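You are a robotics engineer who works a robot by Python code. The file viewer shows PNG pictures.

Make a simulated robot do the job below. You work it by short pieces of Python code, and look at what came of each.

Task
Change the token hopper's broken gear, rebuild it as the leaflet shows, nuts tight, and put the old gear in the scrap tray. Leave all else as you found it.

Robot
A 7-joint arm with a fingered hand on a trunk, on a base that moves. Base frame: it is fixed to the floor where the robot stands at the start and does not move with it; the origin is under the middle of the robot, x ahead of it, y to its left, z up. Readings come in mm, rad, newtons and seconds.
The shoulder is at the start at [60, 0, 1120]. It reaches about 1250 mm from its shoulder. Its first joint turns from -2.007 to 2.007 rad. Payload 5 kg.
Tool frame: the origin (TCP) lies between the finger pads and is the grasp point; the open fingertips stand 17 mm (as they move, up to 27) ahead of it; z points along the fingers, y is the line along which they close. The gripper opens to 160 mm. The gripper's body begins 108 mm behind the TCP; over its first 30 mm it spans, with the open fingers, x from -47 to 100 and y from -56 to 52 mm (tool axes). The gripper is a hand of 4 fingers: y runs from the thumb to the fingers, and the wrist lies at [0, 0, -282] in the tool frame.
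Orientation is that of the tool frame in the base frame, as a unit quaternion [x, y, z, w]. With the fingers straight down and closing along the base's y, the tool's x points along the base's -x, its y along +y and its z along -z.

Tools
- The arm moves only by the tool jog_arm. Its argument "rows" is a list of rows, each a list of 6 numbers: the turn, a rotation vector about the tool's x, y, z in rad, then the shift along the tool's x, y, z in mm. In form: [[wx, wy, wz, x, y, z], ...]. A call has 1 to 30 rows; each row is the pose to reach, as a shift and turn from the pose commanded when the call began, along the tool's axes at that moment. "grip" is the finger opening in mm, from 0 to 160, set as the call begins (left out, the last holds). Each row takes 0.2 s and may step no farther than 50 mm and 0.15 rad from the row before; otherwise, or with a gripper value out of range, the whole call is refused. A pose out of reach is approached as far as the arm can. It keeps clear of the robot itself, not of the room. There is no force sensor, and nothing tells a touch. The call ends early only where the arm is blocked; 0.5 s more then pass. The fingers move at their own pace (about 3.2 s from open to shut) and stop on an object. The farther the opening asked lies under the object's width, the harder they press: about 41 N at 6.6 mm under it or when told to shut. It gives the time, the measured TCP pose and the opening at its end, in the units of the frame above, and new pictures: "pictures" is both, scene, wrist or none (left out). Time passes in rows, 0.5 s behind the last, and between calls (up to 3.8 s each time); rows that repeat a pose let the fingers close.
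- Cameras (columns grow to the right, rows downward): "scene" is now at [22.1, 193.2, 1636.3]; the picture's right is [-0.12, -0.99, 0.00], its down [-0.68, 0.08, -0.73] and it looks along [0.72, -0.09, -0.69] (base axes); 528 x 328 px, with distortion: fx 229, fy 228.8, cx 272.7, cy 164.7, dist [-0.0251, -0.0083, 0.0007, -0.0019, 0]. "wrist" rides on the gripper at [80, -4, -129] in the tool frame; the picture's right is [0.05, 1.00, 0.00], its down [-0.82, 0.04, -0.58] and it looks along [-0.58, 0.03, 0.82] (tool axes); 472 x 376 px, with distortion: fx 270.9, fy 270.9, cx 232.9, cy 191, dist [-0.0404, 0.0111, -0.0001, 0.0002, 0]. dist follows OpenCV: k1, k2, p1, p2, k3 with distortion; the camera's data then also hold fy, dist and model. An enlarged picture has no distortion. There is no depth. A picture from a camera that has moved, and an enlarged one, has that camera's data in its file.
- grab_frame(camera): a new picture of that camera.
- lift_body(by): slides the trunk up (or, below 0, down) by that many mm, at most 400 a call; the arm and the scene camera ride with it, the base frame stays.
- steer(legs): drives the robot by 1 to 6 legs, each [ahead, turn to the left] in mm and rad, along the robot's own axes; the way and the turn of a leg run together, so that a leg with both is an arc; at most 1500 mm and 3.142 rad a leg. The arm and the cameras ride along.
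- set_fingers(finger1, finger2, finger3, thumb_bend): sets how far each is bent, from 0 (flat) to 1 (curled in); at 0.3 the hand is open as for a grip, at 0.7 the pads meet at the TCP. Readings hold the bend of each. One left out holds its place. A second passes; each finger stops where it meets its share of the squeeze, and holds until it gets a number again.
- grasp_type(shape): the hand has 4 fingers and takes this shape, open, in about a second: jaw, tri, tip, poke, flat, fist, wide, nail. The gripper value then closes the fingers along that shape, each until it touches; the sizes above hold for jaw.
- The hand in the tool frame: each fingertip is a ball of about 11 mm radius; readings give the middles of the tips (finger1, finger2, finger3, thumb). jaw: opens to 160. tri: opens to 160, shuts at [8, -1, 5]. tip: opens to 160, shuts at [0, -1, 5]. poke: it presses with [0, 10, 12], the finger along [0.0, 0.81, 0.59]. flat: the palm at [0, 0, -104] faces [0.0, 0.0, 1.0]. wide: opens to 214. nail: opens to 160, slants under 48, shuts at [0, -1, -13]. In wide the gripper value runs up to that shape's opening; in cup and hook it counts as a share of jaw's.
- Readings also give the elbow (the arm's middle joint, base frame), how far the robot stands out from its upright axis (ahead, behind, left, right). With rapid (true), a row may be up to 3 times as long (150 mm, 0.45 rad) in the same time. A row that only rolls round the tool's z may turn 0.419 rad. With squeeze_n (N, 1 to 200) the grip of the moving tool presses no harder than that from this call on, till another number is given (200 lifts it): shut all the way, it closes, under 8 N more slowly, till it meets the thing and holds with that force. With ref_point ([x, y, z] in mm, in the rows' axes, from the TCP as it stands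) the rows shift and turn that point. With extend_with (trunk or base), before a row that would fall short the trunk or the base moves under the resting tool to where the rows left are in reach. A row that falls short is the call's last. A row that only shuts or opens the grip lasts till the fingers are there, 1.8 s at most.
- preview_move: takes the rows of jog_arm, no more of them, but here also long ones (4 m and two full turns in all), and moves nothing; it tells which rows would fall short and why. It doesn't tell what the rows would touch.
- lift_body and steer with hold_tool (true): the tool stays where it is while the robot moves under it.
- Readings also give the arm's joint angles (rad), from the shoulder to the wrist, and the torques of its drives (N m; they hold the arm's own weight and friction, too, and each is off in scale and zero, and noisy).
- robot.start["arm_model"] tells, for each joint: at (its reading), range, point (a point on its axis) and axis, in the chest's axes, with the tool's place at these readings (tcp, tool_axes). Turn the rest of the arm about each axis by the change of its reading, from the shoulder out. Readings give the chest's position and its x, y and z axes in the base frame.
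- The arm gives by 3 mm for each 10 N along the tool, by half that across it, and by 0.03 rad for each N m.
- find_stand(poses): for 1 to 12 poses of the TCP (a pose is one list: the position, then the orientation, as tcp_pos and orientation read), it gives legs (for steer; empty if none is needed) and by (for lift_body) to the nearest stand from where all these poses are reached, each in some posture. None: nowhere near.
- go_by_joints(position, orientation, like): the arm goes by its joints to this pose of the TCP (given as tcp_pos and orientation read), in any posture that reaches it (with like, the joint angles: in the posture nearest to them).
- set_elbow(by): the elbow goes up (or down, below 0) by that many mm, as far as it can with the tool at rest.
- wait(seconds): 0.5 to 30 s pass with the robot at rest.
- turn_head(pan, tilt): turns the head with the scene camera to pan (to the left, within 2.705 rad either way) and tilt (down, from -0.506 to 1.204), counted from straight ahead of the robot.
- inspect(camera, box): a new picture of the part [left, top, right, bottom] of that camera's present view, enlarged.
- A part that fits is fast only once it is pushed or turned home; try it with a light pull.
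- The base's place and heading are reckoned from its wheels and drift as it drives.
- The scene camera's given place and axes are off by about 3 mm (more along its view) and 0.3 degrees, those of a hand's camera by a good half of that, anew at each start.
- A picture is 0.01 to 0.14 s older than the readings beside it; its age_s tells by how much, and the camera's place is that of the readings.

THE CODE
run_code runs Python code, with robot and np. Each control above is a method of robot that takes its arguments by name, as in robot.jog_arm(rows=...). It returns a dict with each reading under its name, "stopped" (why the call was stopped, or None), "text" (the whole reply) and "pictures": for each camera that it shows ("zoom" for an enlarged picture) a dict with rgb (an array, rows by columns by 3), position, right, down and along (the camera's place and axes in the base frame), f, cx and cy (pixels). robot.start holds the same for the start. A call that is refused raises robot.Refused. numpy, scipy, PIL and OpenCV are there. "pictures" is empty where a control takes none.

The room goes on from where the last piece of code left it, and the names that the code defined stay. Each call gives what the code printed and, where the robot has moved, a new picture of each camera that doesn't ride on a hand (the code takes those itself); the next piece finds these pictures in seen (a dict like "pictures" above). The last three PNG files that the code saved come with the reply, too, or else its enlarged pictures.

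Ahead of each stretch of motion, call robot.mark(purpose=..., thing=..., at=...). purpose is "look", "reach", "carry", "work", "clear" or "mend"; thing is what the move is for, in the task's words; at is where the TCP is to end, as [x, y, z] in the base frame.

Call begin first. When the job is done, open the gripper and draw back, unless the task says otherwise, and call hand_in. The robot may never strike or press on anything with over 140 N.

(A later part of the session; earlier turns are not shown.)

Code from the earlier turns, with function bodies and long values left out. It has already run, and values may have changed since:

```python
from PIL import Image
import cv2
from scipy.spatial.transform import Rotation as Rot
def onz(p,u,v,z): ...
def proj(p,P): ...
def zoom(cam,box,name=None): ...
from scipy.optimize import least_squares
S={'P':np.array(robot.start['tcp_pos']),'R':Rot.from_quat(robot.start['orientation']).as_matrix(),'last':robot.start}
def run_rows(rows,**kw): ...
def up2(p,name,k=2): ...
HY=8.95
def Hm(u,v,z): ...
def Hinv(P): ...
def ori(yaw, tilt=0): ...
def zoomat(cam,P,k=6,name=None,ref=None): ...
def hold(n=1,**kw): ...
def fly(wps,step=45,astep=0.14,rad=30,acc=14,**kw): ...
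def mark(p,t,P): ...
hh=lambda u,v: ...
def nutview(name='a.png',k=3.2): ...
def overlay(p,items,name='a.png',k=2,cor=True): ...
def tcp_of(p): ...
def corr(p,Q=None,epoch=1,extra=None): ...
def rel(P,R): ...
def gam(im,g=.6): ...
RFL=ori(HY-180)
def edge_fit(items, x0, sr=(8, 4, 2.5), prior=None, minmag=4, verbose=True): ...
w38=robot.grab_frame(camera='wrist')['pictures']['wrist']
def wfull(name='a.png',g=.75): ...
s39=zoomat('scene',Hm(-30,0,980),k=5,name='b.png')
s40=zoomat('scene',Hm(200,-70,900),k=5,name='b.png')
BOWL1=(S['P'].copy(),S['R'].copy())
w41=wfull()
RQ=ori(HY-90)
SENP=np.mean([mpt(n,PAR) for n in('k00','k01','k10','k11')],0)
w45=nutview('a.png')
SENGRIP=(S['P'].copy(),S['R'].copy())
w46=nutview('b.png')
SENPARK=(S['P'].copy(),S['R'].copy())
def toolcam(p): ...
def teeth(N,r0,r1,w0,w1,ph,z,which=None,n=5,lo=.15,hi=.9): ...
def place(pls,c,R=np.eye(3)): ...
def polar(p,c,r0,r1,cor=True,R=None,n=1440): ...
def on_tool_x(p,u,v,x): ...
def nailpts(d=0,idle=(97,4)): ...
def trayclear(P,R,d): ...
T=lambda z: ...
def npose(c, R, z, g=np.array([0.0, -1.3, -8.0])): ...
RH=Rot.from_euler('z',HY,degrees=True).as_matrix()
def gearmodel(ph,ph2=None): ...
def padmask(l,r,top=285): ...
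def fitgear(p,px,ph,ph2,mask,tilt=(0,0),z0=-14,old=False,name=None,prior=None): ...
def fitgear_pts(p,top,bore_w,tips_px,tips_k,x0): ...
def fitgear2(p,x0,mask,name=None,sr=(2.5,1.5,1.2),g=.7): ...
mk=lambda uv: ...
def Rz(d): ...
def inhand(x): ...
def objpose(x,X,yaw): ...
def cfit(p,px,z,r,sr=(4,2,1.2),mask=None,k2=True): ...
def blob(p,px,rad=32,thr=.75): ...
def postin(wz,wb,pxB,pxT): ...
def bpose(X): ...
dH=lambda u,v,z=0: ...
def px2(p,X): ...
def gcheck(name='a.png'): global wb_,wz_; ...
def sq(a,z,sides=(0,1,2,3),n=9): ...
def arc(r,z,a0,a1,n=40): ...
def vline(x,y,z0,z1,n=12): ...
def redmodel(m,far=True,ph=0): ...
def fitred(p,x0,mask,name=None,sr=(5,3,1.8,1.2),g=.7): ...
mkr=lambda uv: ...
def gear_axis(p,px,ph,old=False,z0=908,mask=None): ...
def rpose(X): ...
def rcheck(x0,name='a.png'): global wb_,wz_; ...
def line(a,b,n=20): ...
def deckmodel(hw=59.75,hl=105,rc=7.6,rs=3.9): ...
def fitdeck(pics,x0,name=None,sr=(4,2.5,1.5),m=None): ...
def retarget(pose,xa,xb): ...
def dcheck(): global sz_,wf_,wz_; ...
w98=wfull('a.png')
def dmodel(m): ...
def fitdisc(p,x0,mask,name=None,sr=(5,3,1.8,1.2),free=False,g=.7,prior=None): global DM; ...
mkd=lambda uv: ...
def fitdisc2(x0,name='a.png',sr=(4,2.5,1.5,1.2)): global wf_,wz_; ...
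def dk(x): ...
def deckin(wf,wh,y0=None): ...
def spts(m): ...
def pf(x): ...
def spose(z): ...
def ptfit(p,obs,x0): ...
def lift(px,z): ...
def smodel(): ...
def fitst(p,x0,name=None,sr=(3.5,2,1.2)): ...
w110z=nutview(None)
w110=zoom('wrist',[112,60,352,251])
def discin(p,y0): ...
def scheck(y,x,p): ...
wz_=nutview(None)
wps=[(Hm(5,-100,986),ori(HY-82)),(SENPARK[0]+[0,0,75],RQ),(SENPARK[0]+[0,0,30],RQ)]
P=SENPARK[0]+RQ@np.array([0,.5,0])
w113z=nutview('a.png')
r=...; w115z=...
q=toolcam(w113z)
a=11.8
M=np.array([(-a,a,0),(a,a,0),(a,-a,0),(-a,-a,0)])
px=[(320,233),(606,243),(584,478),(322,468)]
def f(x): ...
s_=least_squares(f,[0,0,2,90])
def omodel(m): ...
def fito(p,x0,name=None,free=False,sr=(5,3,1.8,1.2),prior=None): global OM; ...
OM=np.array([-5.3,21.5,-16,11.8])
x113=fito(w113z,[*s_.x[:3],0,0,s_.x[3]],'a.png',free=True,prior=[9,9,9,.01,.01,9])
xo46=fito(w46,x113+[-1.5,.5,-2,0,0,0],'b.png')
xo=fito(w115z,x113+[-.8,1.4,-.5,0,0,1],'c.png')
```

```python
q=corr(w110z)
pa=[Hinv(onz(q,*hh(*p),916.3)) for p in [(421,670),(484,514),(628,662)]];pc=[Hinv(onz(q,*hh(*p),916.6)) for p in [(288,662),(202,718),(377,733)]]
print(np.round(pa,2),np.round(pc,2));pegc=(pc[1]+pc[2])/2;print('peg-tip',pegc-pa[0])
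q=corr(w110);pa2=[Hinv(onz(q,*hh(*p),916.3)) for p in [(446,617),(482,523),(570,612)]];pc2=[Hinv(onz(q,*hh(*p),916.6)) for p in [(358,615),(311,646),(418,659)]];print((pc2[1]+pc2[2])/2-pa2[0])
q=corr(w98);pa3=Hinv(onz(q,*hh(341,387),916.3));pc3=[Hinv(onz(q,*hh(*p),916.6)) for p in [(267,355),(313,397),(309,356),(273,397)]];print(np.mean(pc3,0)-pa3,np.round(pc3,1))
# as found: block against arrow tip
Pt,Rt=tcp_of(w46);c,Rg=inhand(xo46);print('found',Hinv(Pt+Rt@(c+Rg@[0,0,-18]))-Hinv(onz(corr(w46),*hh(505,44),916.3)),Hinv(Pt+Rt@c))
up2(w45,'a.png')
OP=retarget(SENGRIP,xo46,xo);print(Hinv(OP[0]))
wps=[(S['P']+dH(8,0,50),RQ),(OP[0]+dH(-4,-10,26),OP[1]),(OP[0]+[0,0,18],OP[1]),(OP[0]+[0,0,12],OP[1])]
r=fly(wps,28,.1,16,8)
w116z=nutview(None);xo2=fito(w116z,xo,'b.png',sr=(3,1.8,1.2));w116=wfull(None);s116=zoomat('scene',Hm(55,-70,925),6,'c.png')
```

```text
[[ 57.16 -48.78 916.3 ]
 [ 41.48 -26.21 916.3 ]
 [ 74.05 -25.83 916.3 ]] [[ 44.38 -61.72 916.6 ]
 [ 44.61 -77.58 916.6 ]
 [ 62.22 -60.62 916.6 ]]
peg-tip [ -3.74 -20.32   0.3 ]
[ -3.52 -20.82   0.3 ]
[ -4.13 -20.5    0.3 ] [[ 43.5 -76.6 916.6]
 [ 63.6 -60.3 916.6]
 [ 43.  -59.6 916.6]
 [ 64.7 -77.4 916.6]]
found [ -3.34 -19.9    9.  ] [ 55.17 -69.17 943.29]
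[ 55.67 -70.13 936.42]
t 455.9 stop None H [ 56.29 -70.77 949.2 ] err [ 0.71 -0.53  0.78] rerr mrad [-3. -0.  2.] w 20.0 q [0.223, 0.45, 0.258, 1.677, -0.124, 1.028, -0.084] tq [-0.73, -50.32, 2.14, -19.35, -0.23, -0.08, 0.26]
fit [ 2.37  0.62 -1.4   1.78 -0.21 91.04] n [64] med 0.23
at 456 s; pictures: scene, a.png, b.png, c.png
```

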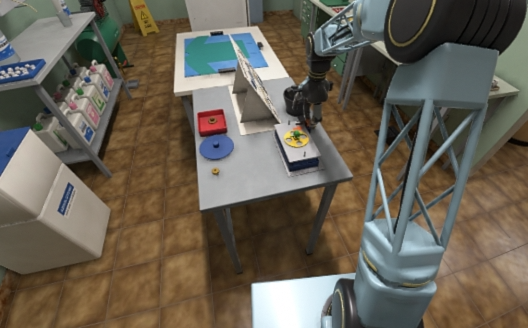

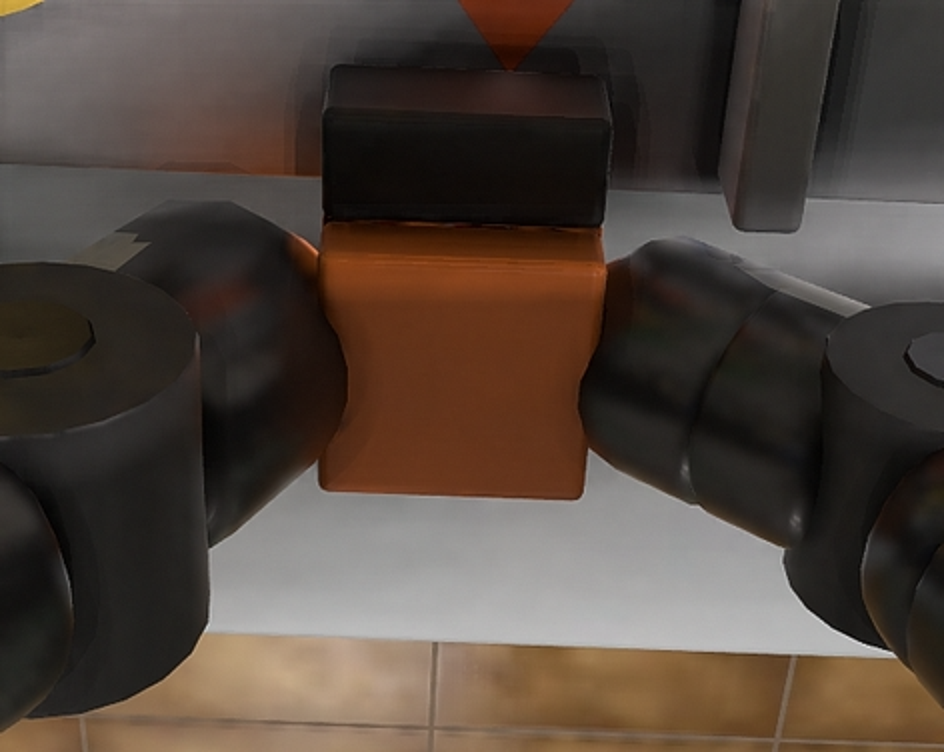

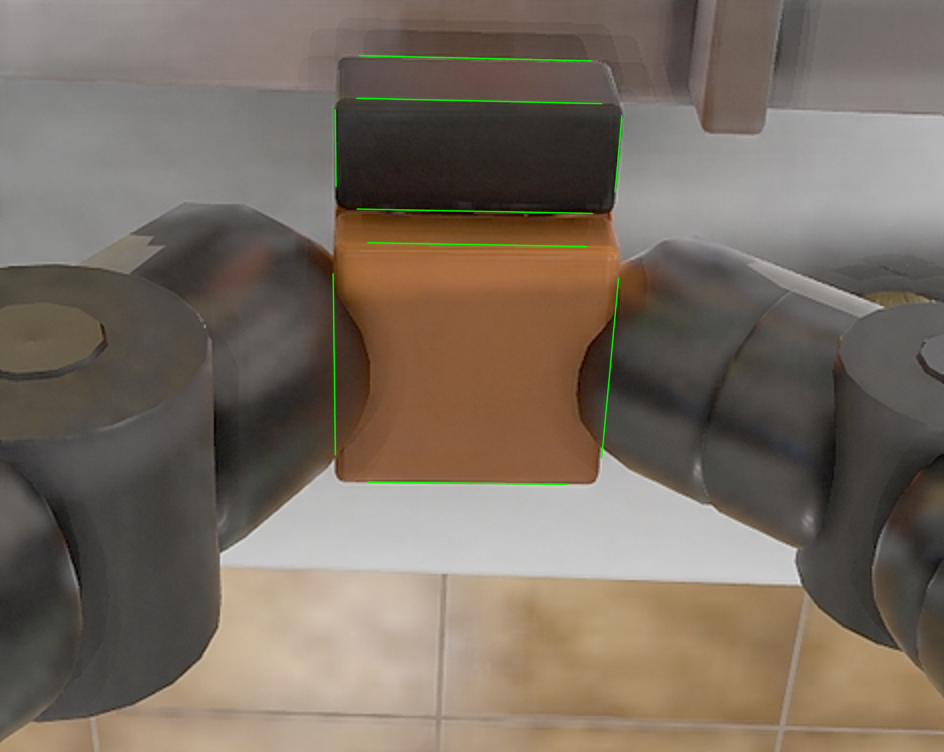

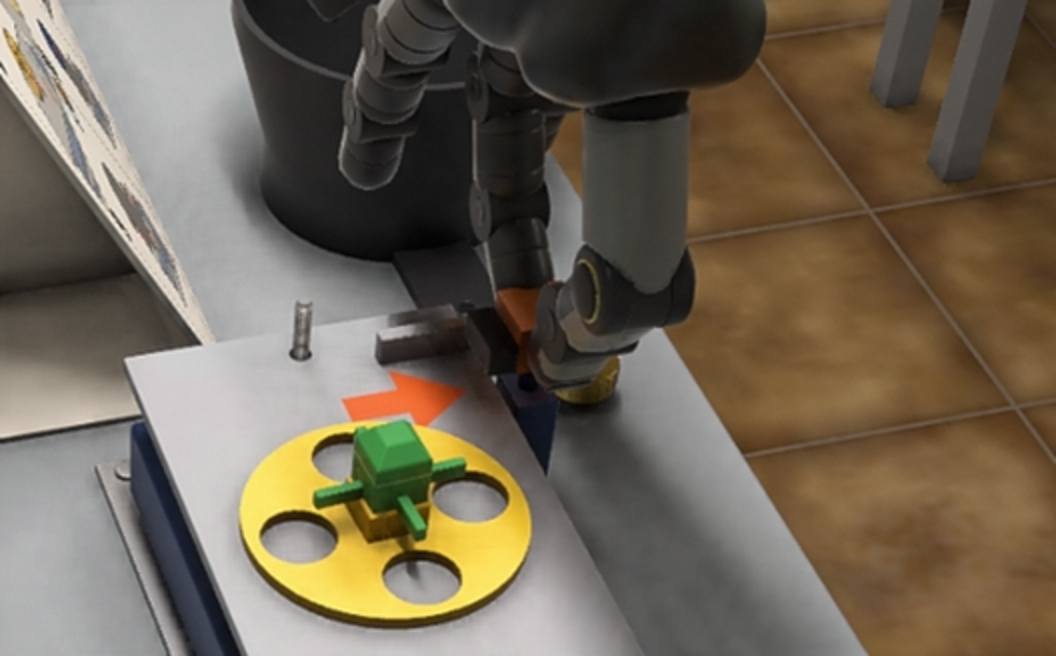

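```python
x45=fito(w45,xo46+[0,-.5,0,-1,0,-.5],None)
Pt,Rt=tcp_of(w45);c,Rg=inhand(x45);f45=Hinv(Pt+Rt@(c+Rg@[0,0,-18]))-Hinv(onz(corr(w45),*hh(512,73),916.3));print('found',f45,Hinv(Pt+Rt@c),Rot.from_matrix(RH.T@Rt@Rg).as_rotvec(degrees=True))
def arrowfit(p,y0=None,name='a.png'):
    q=corr(p);L=lambda x:place([line((-1.4,2,0),(-14,20.2,0),14),line((1.4,2,0),(14.6,20.2,0),14),line((-15,22.75,0),(-8,22.75,0),7),line((8,22.75,0),(15,22.75,0),7)],x[:3],Rz(HY+x[3]))
    y=edge_fit([(q,L,None)],y0 if y0 is not None else list(Hm(57.5,-49,916.3))+[0],sr=(14,7,3,1.3),prior=[9,9,.3,2]);overlay(p,[(p_,(0,255,0)) for p_ in L(y)],name);return y
wa=zoom('wrist',[180,50,300,146]);ya=arrowfit(wa);ya0=arrowfit(w110z,name='b.png');print('peg-tip',pegc-Hinv(ya0[:3]),ya0[3])
Pt,Rt=tcp_of(w116z);c,Rg=inhand(xo2);print('now',Hinv(Pt+Rt@(c+Rg@[0,0,-18]))-Hinv(ya[:3]),Rot.from_matrix(RH.T@Rt@Rg).as_rotvec(degrees=True))
```

```text
fit [ 1.89 -0.68 -2.82  0.39 -0.33 90.44] n [65] med 0.19
found [ -4.09 -19.83   2.08] [ 54.95 -67.9  936.38] [-0.23  0.28  0.05]
fit [584.49   4.04 921.51  -0.09] n [39] med 0.17
fit [580.66   4.51 921.87   0.  ] n [42] med 0.22
peg-tip [  0.11 -22.66  -5.27] 0.003363650551264332
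now [ -1.61 -22.43  11.14] [0.09 1.59 0.31]
at 456 s; pictures: a.png, b.png
```

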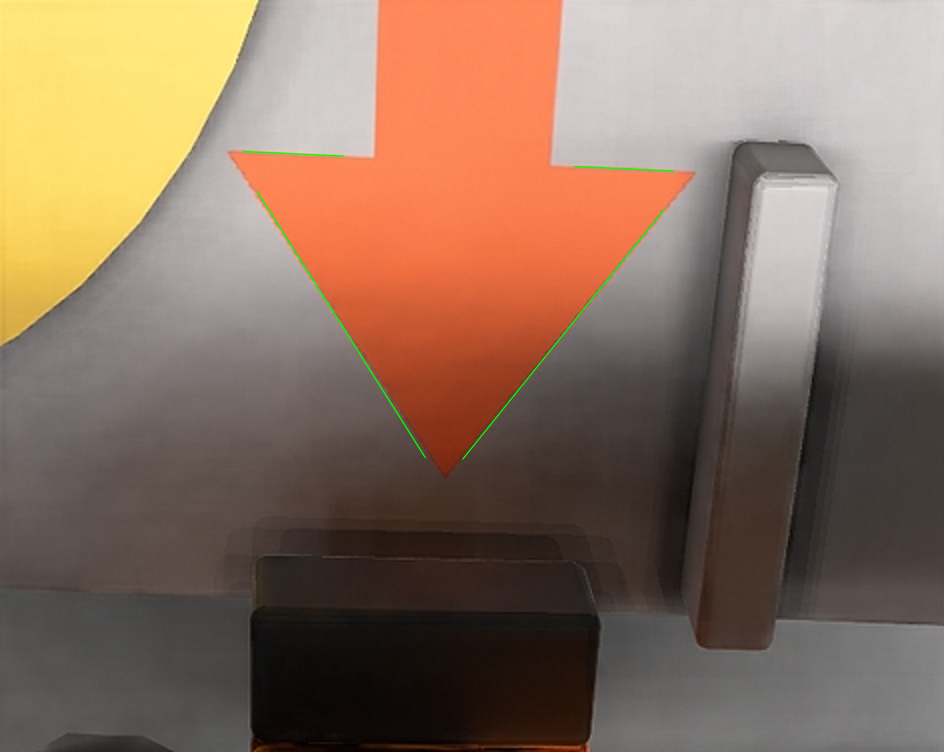

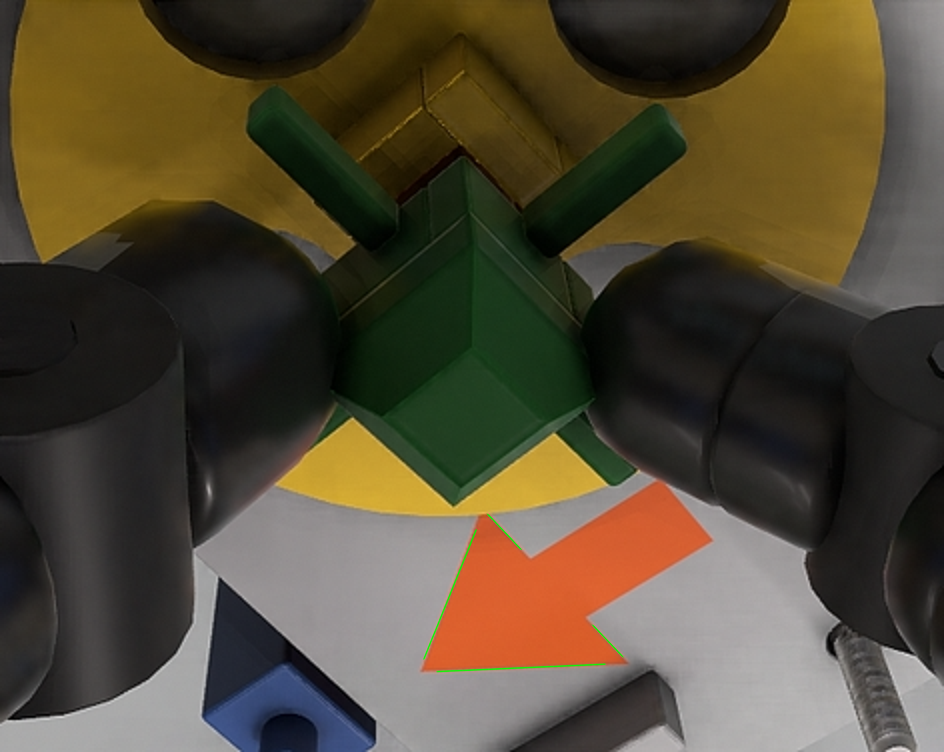

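```python
q=corr(wa);pa4=[Hinv(onz(q,*hh(*p),916.3)) for p in [(446,478),(227,150),(697,173)]];print(np.round(pa4,2),np.linalg.norm(pa4[1]-pa4[2]),np.linalg.norm(pa[1]-pa[2]))
print('now',Hinv(Pt+Rt@(c+Rg@[0,0,-18]))-pa4[0])
obt=c+Rg@[0,0,-18]
```

```text
[[ 57.45 -48.76 916.3 ]
 [ 40.63 -25.71 916.3 ]
 [ 74.43 -25.89 916.3 ]] 33.796953262223454 32.574700834959344
now [ -2.05 -21.2   16.35]
at 456 s; pictures: none, as the robot has not moved
```

```python
RO2=objpose(xo2,SENP,0)[1]
def opose(X): return np.array(X)-RO2@obt,RO2
botc=S['P']+S['R']@obt+dH(-1.5,1.4)
r=run_rows([rel(*opose(botc-[0,0,z])) for z in (2,4,5.5)])
def tipfit(p):
    q=corr(p);L=lambda x:place([line((-1.47,2,0),(-14.7,20,0),14),line((1.47,2,0),(14.7,20,0),14),line((-15.5,22.95,0),(-8,22.95,0),7),line((8,22.95,0),(15.5,22.95,0),7)],np.r_[x[:2],916.3],Rz(HY+x[2]))
    y=edge_fit([(q,L,None)],list(Hm(57.5,-48.8,0)[:2])+[0],sr=(14,7,3,1.3),verbose=False);return Hinv(np.r_[y[:2],916.3])
print('ref',tipfit(wa))
def ocheck(x0):
    global wz_,wa_
    wz_=nutview(None);x=fito(wz_,x0,'a.png',sr=(3,1.8,1.2));wa_=zoom('wrist',[180,55,300,151])
    Pt,Rt=tcp_of(wz_);c,Rg=inhand(x);print('bottom-target',Hinv(Pt+Rt@(c+Rg@[0,0,-18]))-tipfit(wa_)-[-3.8,-19.5,2.08],Rot.from_matrix(RH.T@Rt@Rg).as_rotvec(degrees=True));return x
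xo3=ocheck(xo2);s117=zoomat('scene',Hm(55,-70,925),6,'c.png')
```

```text
t 456.9 stop None H [ 54.92 -69.84 942.5 ] err [ 1.44 -0.97 -0.42] rerr mrad [-5.  1. -3.] w 20.0 q [0.222, 0.438, 0.255, 1.712, -0.126, 0.977, -0.07] tq [-2.13, -49.48, 2.19, -20.48, -0.17, -0.2, 0.27]
ref [ 57.35 -48.75 916.3 ]
fit [ 2.34  0.65 -1.32  1.56 -0.26 91.15] n [63] med 0.17
bottom-target [0.05 0.36 7.84] [-0.42 -0.19 -0.13]
at 457 s; pictures: scene, a.png, c.png
```

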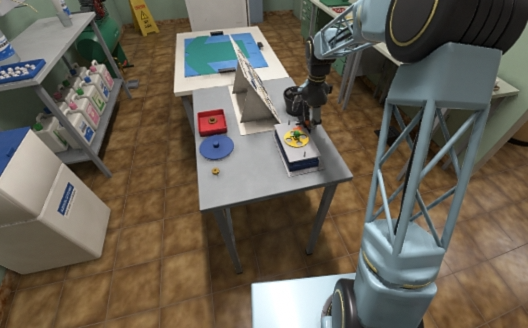

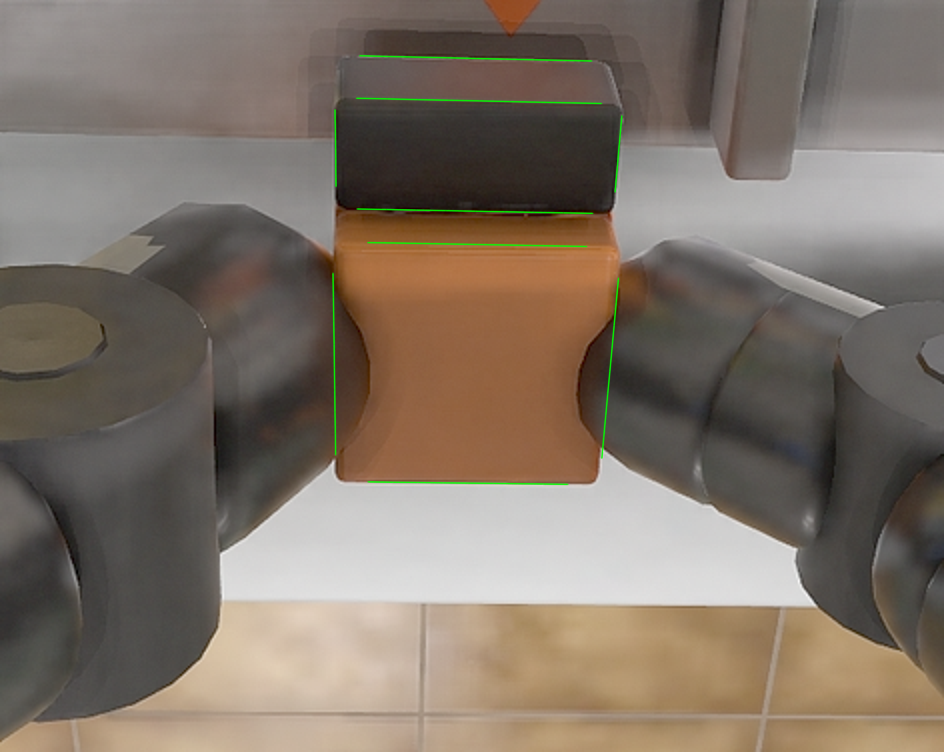

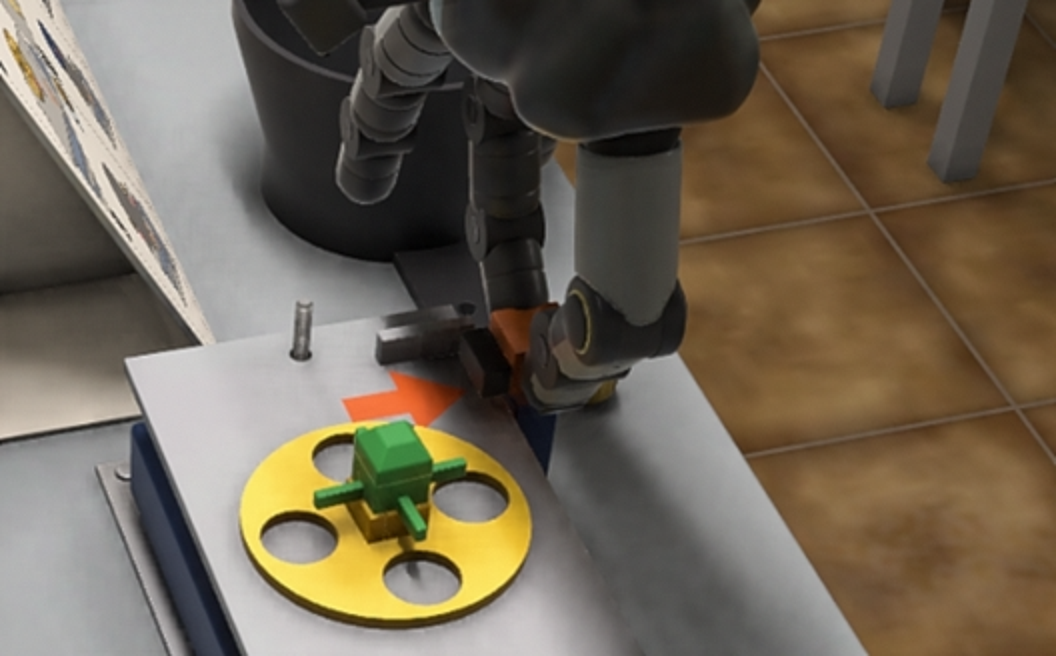

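```python
mark('work','orange block',S['P']-[0,0,8])
P=S['P'].copy()
r=run_rows([rel(P-[0,0,z],RO2) for z in (1.5,3.5,6,8.5,10.5)])
xo4=ocheck(xo3);s117=zoomat('scene',Hm(55,-70,925),6,'c.png')
```

```text
t 458.1 stop None H [ 55.6  -70.05 933.8 ] err [ 2.14 -1.07  1.38] rerr mrad [-6. -1. -3.] w 20.6 q [0.22, 0.447, 0.253, 1.719, -0.127, 0.96, -0.068] tq [-1.83, -45.23, 2.7, -16.01, -0.05, 0.17, 0.11]
fit [ 2.13  0.76 -1.45  1.97 -0.41 90.74] n [64] med 0.19
bottom-target [ 0.76 -0.4   0.23] [-0.52  0.14 -0.46]
at 458 s; pictures: scene, a.png, c.png
```

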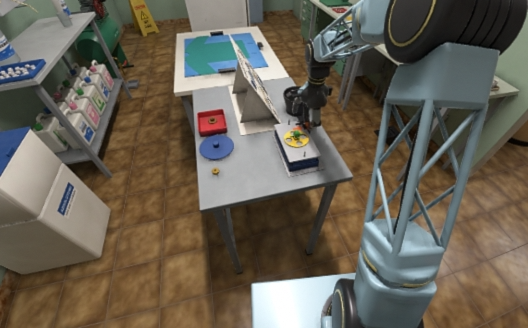

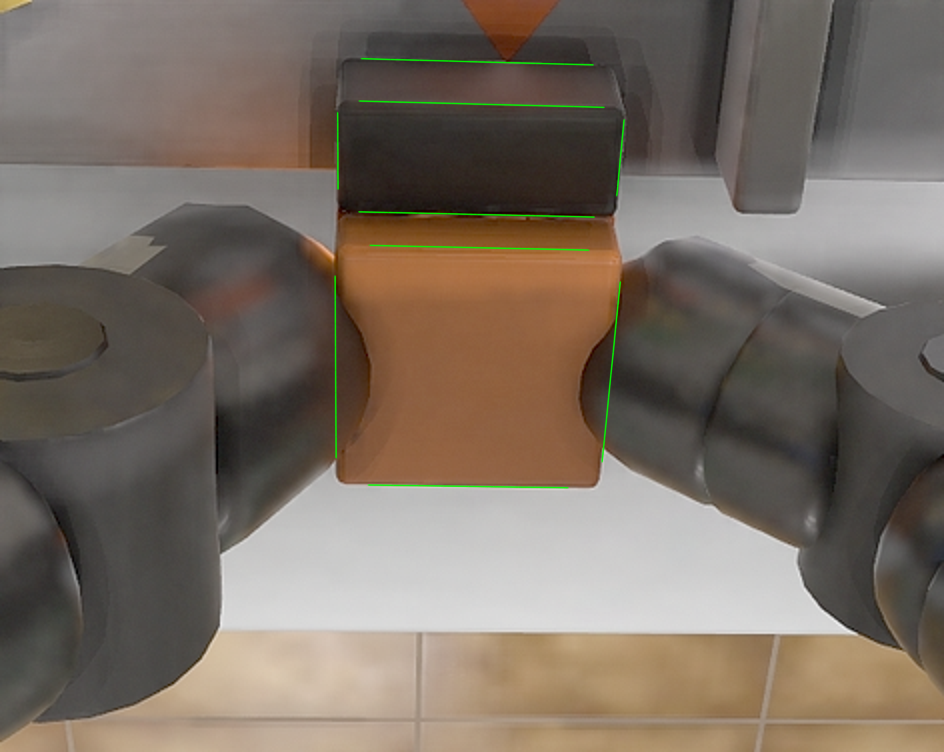

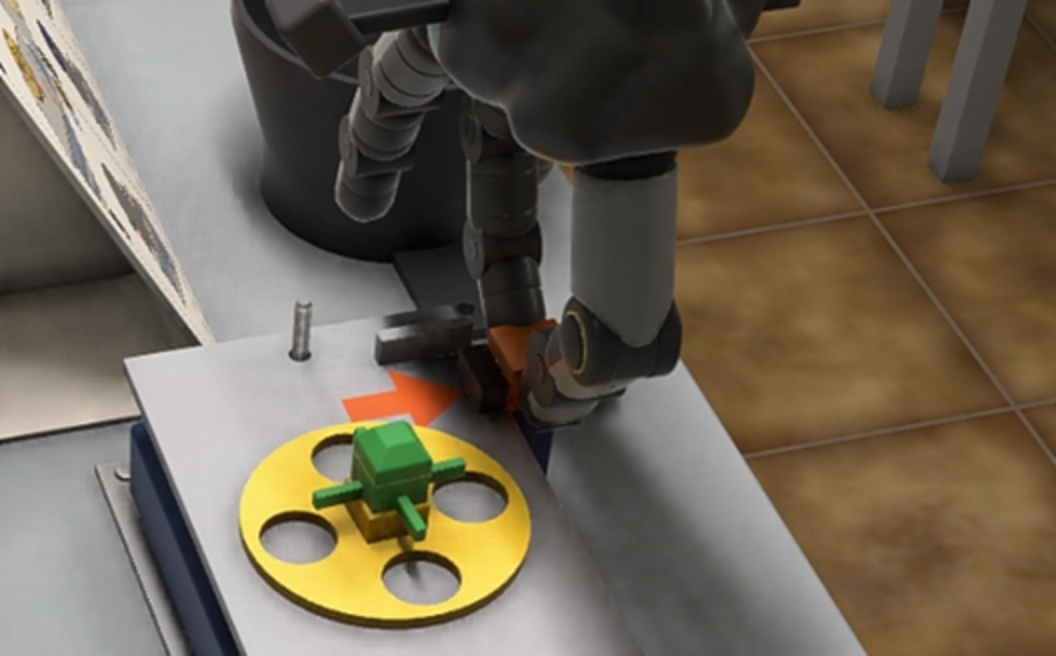

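```python
P=S['P']+dH(-.5,.3)
r=run_rows([rel(P-[0,0,z],RO2) for z in (2,4)])
xo5=ocheck(xo4)
r=run_rows([rel(P+[0,0,z],RO2) for z in (-1,1.5,3,3.9)])
xo6=ocheck(xo5)
```

```text
t 458.8 stop None H [ 53.8  -71.07 935.2 ] err [ 1.08 -2.59  6.78] rerr mrad [-3. -6. -3.] w 20.6 q [0.222, 0.445, 0.253, 1.724, -0.127, 0.953, -0.068] tq [-1.83, -37.94, 2.21, -10.1, -0.26, 0.51, 0.33]
fit [ 2.09  1.21 -1.87  2.24 -0.33 90.9 ] n [66] med 0.21
bottom-target [ 0.91 -0.78 -1.23] [-0.35  0.24 -0.25]
t 459.7 stop None H [ 55.92 -69.9  935.1 ] err [ 2.98 -1.09 -1.22] rerr mrad [-2. -2. -3.] w 20.5 q [0.222, 0.443, 0.253, 1.723, -0.127, 0.958, -0.07] tq [-2.32, -49.8, 2.73, -19.15, -0.06, 0.42, 0.46]
fit [ 2.09  1.05 -1.15  2.43 -0.49 90.57] n [64] med 0.21
bottom-target [ 0.66 -0.47  0.15] [-0.53  0.56 -0.66]
at 460 s; pictures: scene, a.png
```

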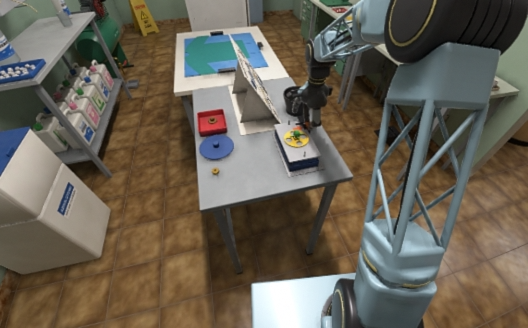

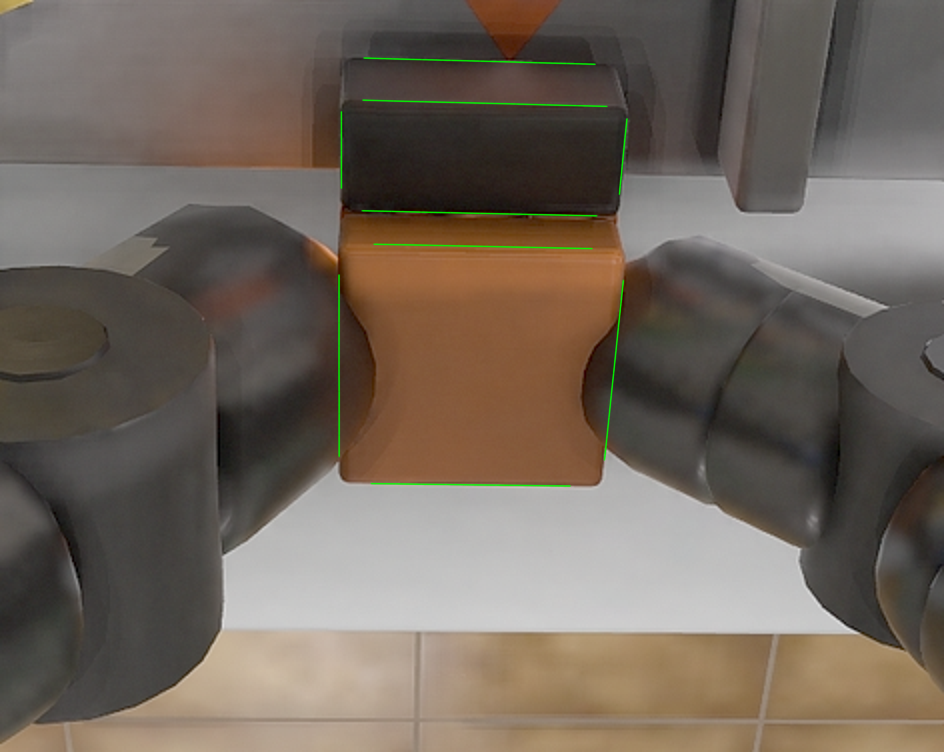

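```python
r=run_rows([rel(S['P']+[0,0,1.5],RO2)])
xo7=ocheck(xo6)
```

```text
t 460.4 stop None H [ 55.92 -69.9  935.4 ] err [ 2.98 -1.09 -2.42] rerr mrad [-3. -1. -3.] w 20.6 q [0.222, 0.443, 0.253, 1.721, -0.126, 0.96, -0.07] tq [-1.12, -54.35, 2.92, -20.26, -0.11, 0.75, 0.38]
fit [ 2.13  0.98 -0.92  1.97 -0.36 90.76] n [64] med 0.19
bottom-target [ 0.76 -0.4   0.19] [-0.37  0.14 -0.46]
at 460 s; pictures: scene, a.png
```

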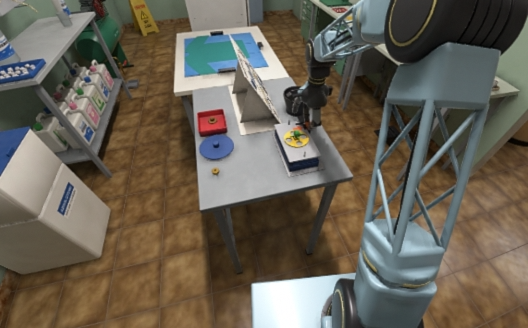

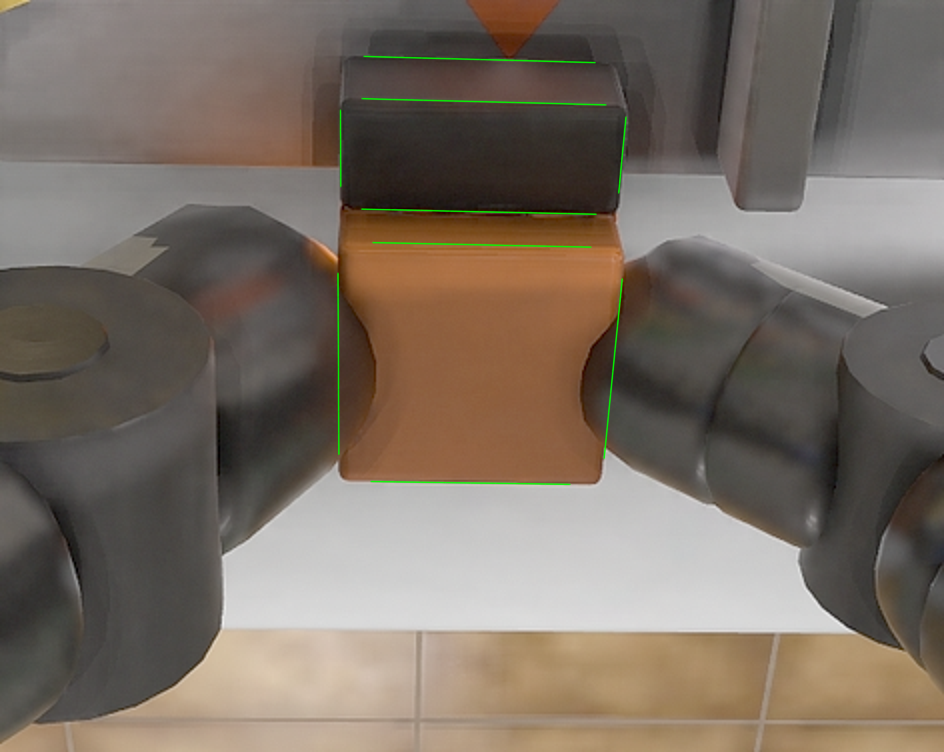

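```python
r=run_rows([rel(S['P']+dH(1.5,-.4,-.3),RO2)])
xo8=ocheck(xo7)
```

```text
t 460.8 stop None H [ 56.32 -69.97 935.4 ] err [ 1.84 -0.94 -2.12] rerr mrad [-3. -1. -3.] w 20.5 q [0.22, 0.445, 0.253, 1.719, -0.127, 0.962, -0.07] tq [-1.62, -52.58, 3.55, -21.4, -0.1, 0.16, 0.29]
fit [ 2.05  0.82 -0.61  2.08 -0.53 90.7 ] n [63] med 0.23
bottom-target [ 0.76 -0.62 -0.3 ] [-0.5   0.35 -0.64]
at 461 s; pictures: scene, a.png
```

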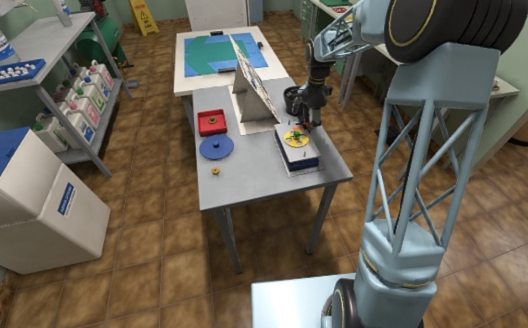

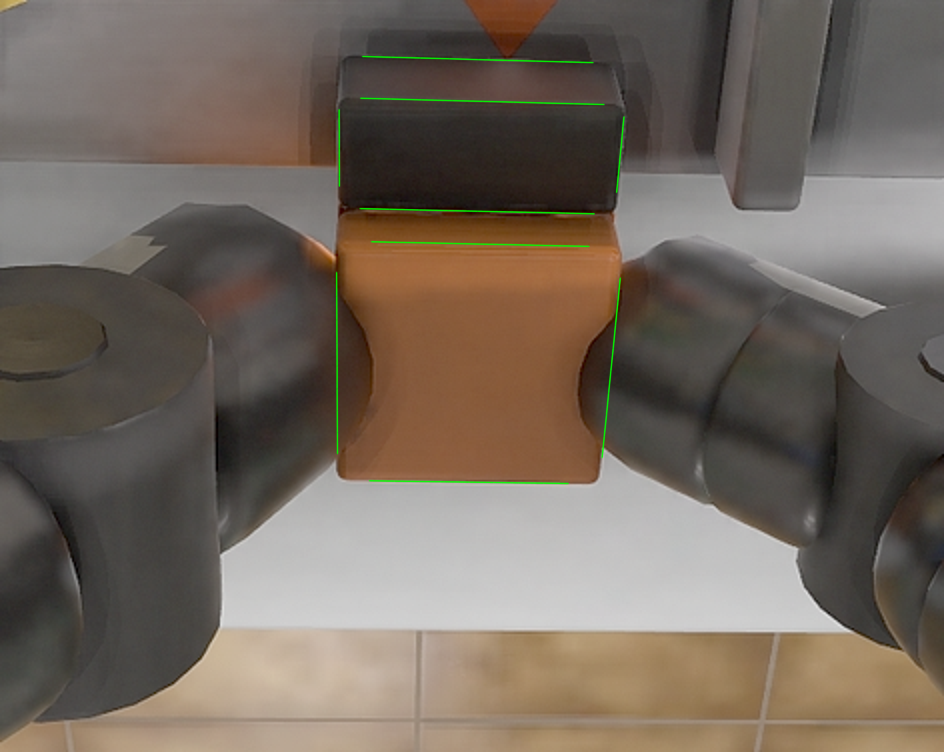

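```python
r=run_rows([rel(S['P']-[0,0,2.8],RO2)])
P=S['P'].copy();mark('clear','orange block',P+[0,0,45])
r=run_rows([rel(P+[0,0,z],S['R']) for z in (0,.2,.5,1.2,8,22,36,45)],grip=38)
s118=zoomat('scene',Hm(100,-70,925),5,'c.png');w118z=zoom('wrist',[150,50,310,177]);up2(w118z,'b.png');up2(w41,'a.png')
```

```text
t 461.2 stop None H [ 56.43 -69.88 935.3 ] err [ 1.94 -0.84  0.58] rerr mrad [-3. -1. -1.] w 20.5 q [0.22, 0.447, 0.251, 1.717, -0.127, 0.962, -0.068] tq [-3.48, -49.81, 4.18, -20.35, 0.17, -0.69, 0.2]
t 464.2 stop None H [ 54.84 -68.5  980.9 ] err [0.14 0.26 1.18] rerr mrad [-3.  2. -3.] w 38.3 q [0.222, 0.408, 0.257, 1.67, -0.112, 1.047, -0.08] tq [-0.72, -46.06, 2.12, -21.16, -0.35, -0.26, 0.19]
at 464 s; pictures: scene, c.png, b.png, a.png
```

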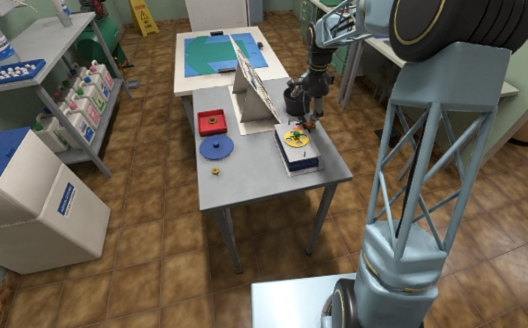

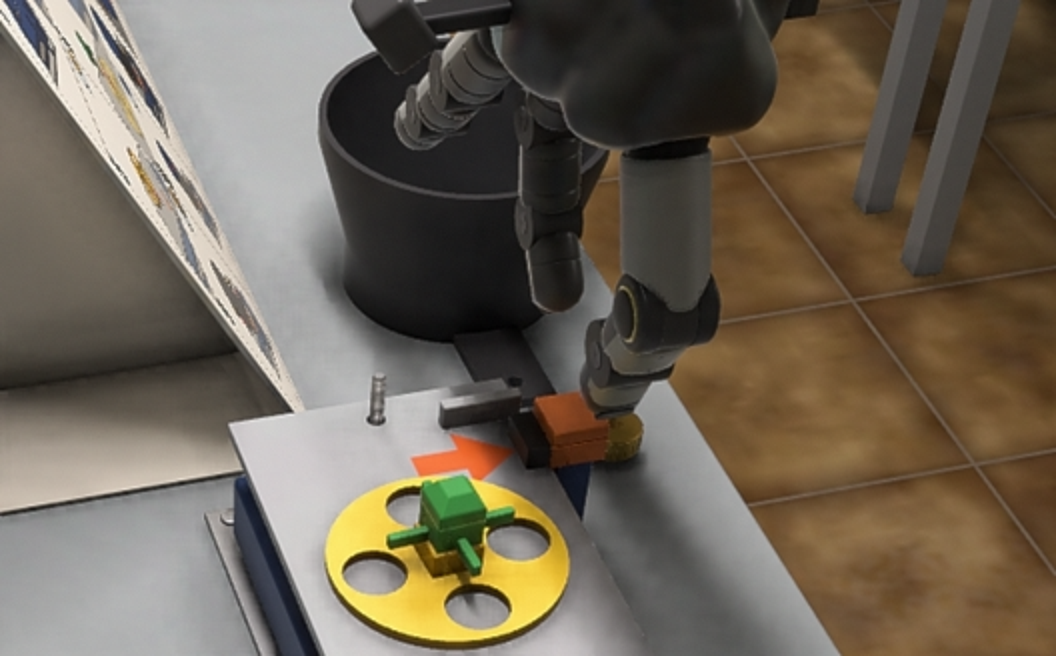

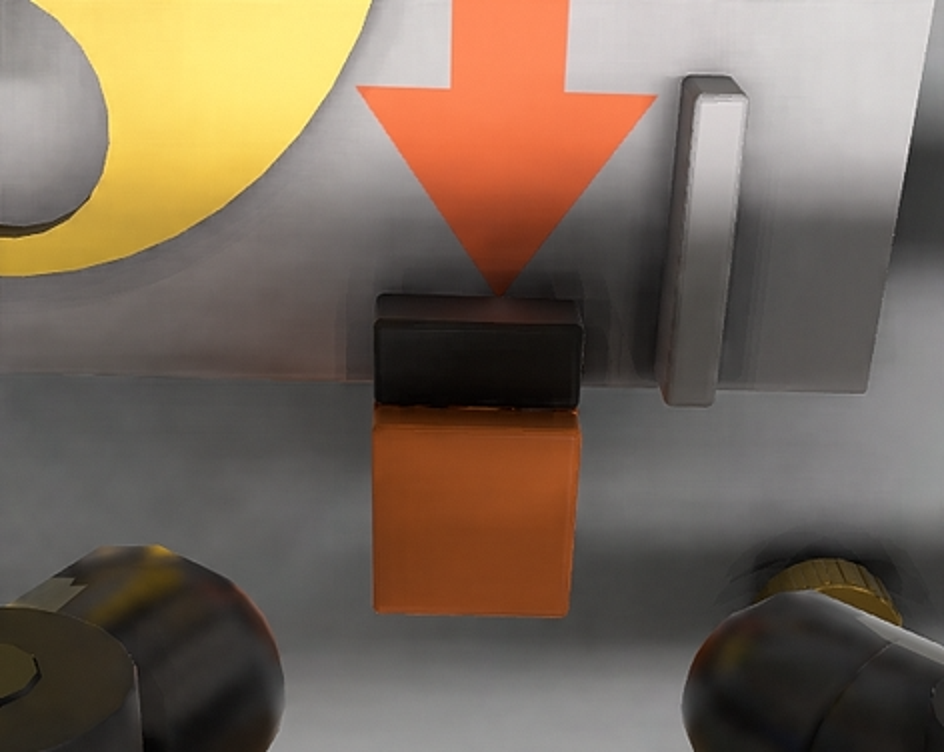

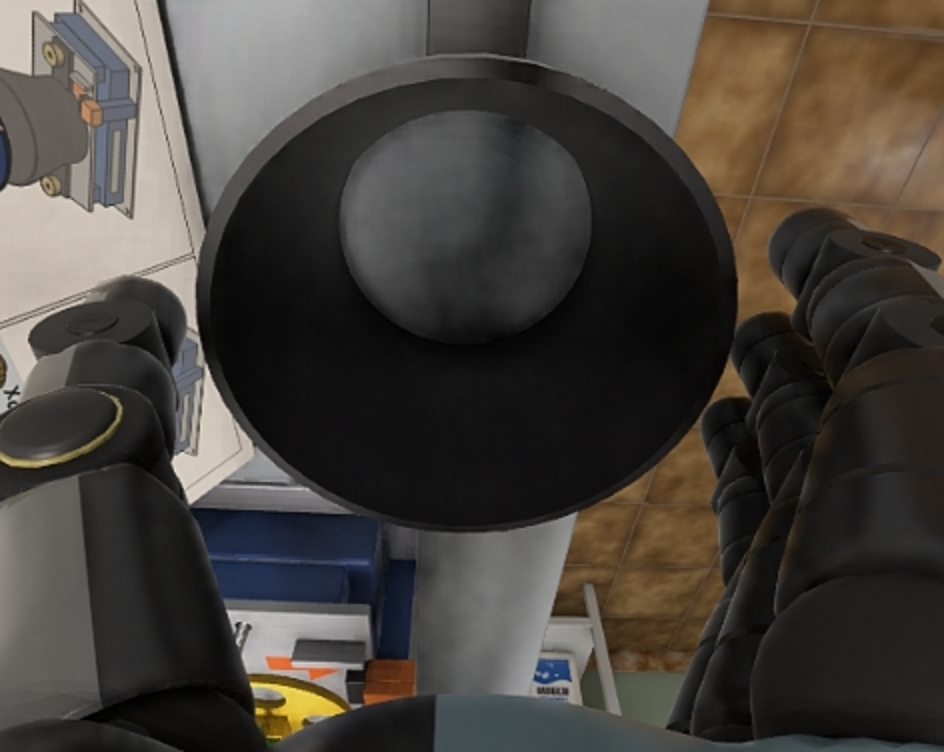

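```python
up2(w38,'a.png');up2(s39,'b.png');up2(s40,'c.png')
```

```text
at 464 s; pictures: a.png, b.png, c.png
```

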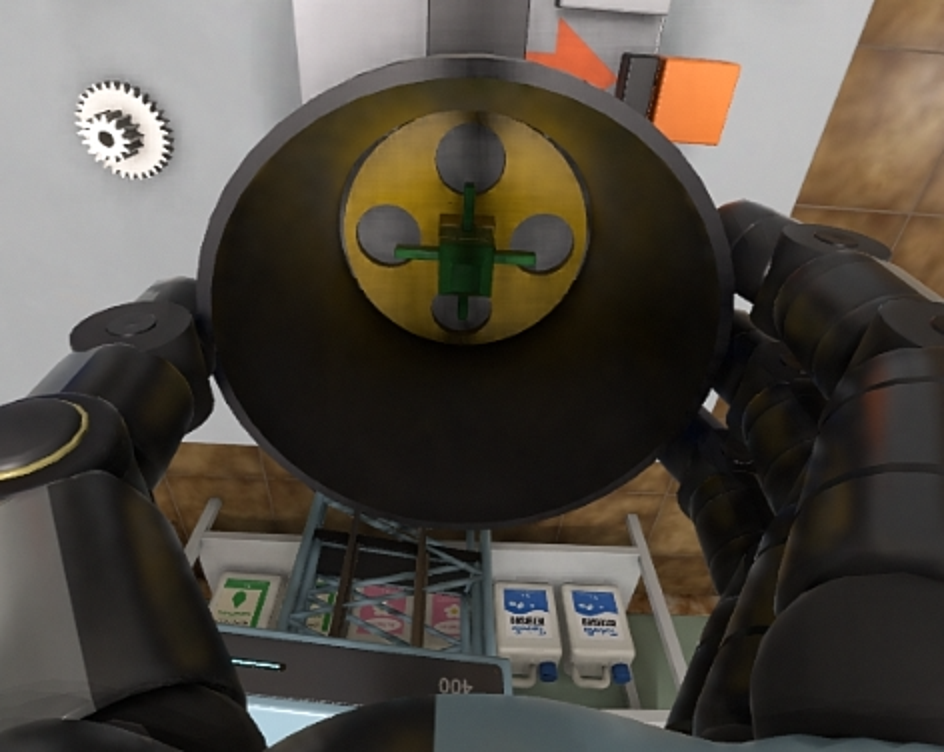

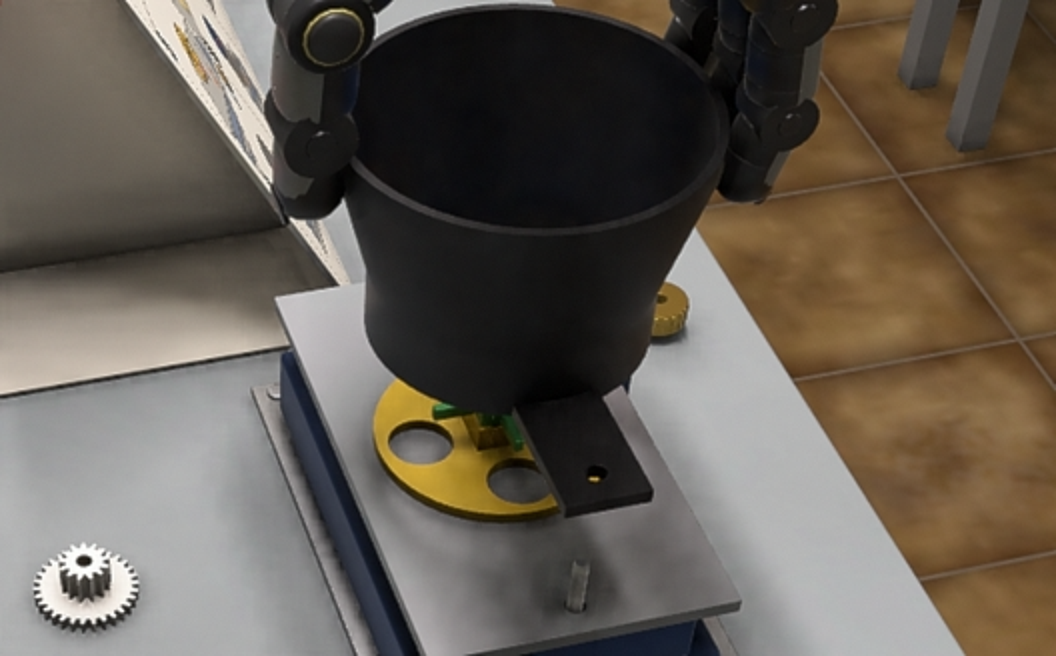

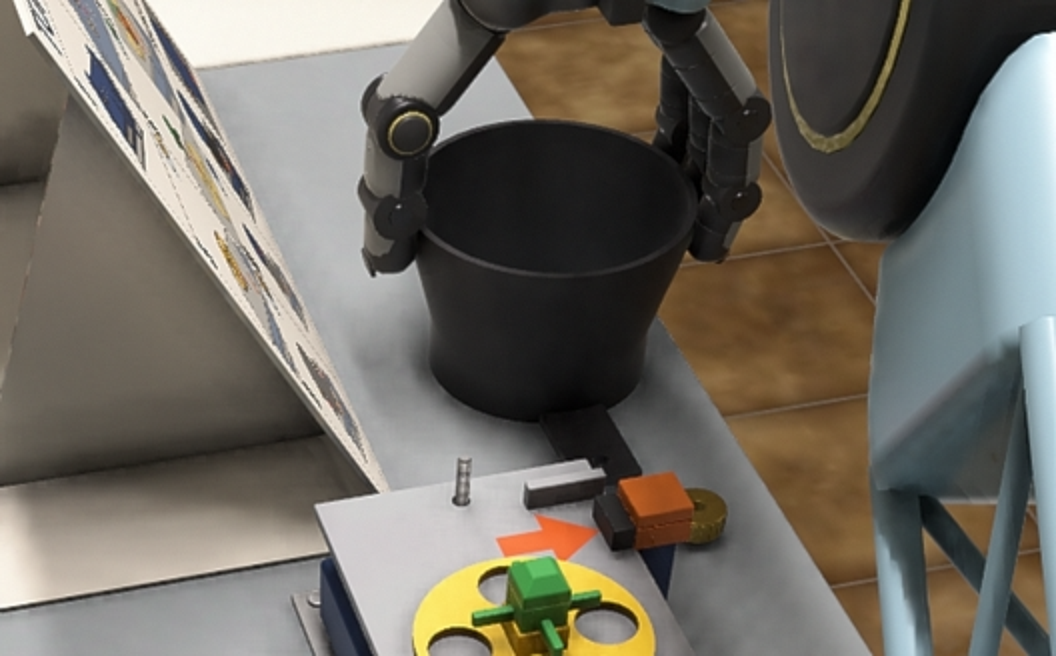

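```python
mark('reach','bowl',BOWL1[0])
r=robot.grasp_type(shape='jaw');S['last']=r
wps=[(Hm(160,-92,982),ori(HY-140)),(Hm(262.1,-96,980),RFL),(Hm(262.1,-96,950),RFL),(Hm(262.1,-96,930.3),RFL)]
r=fly(wps,40,.14,25,11,grip=156,squeeze_n=22)
print(np.array(r['fingertips']))
w119=wfull('a.png');s119=zoomat('scene',Hm(230,-96,900),5,'b.png')
```

```text
t 468.5 stop None H [263.03 -97.34 931.1 ] err [ 1.14 -1.17  0.8 ] rerr mrad [-4. -0.  3.] w 156.0 q [-0.019, 0.899, -0.063, 0.906, 0.045, 1.337, 1.372] tq [-0.43, -71.98, -2.09, -22.1, -0.56, -0.21, 0.34]
[[ 29.6  88.3   6.6]
 [ -0.6  89.2   6.6]
 [-30.1  89.2   6.8]
 [ -0.4 -90.7   3.9]]
at 469 s; pictures: scene, a.png, b.png
```

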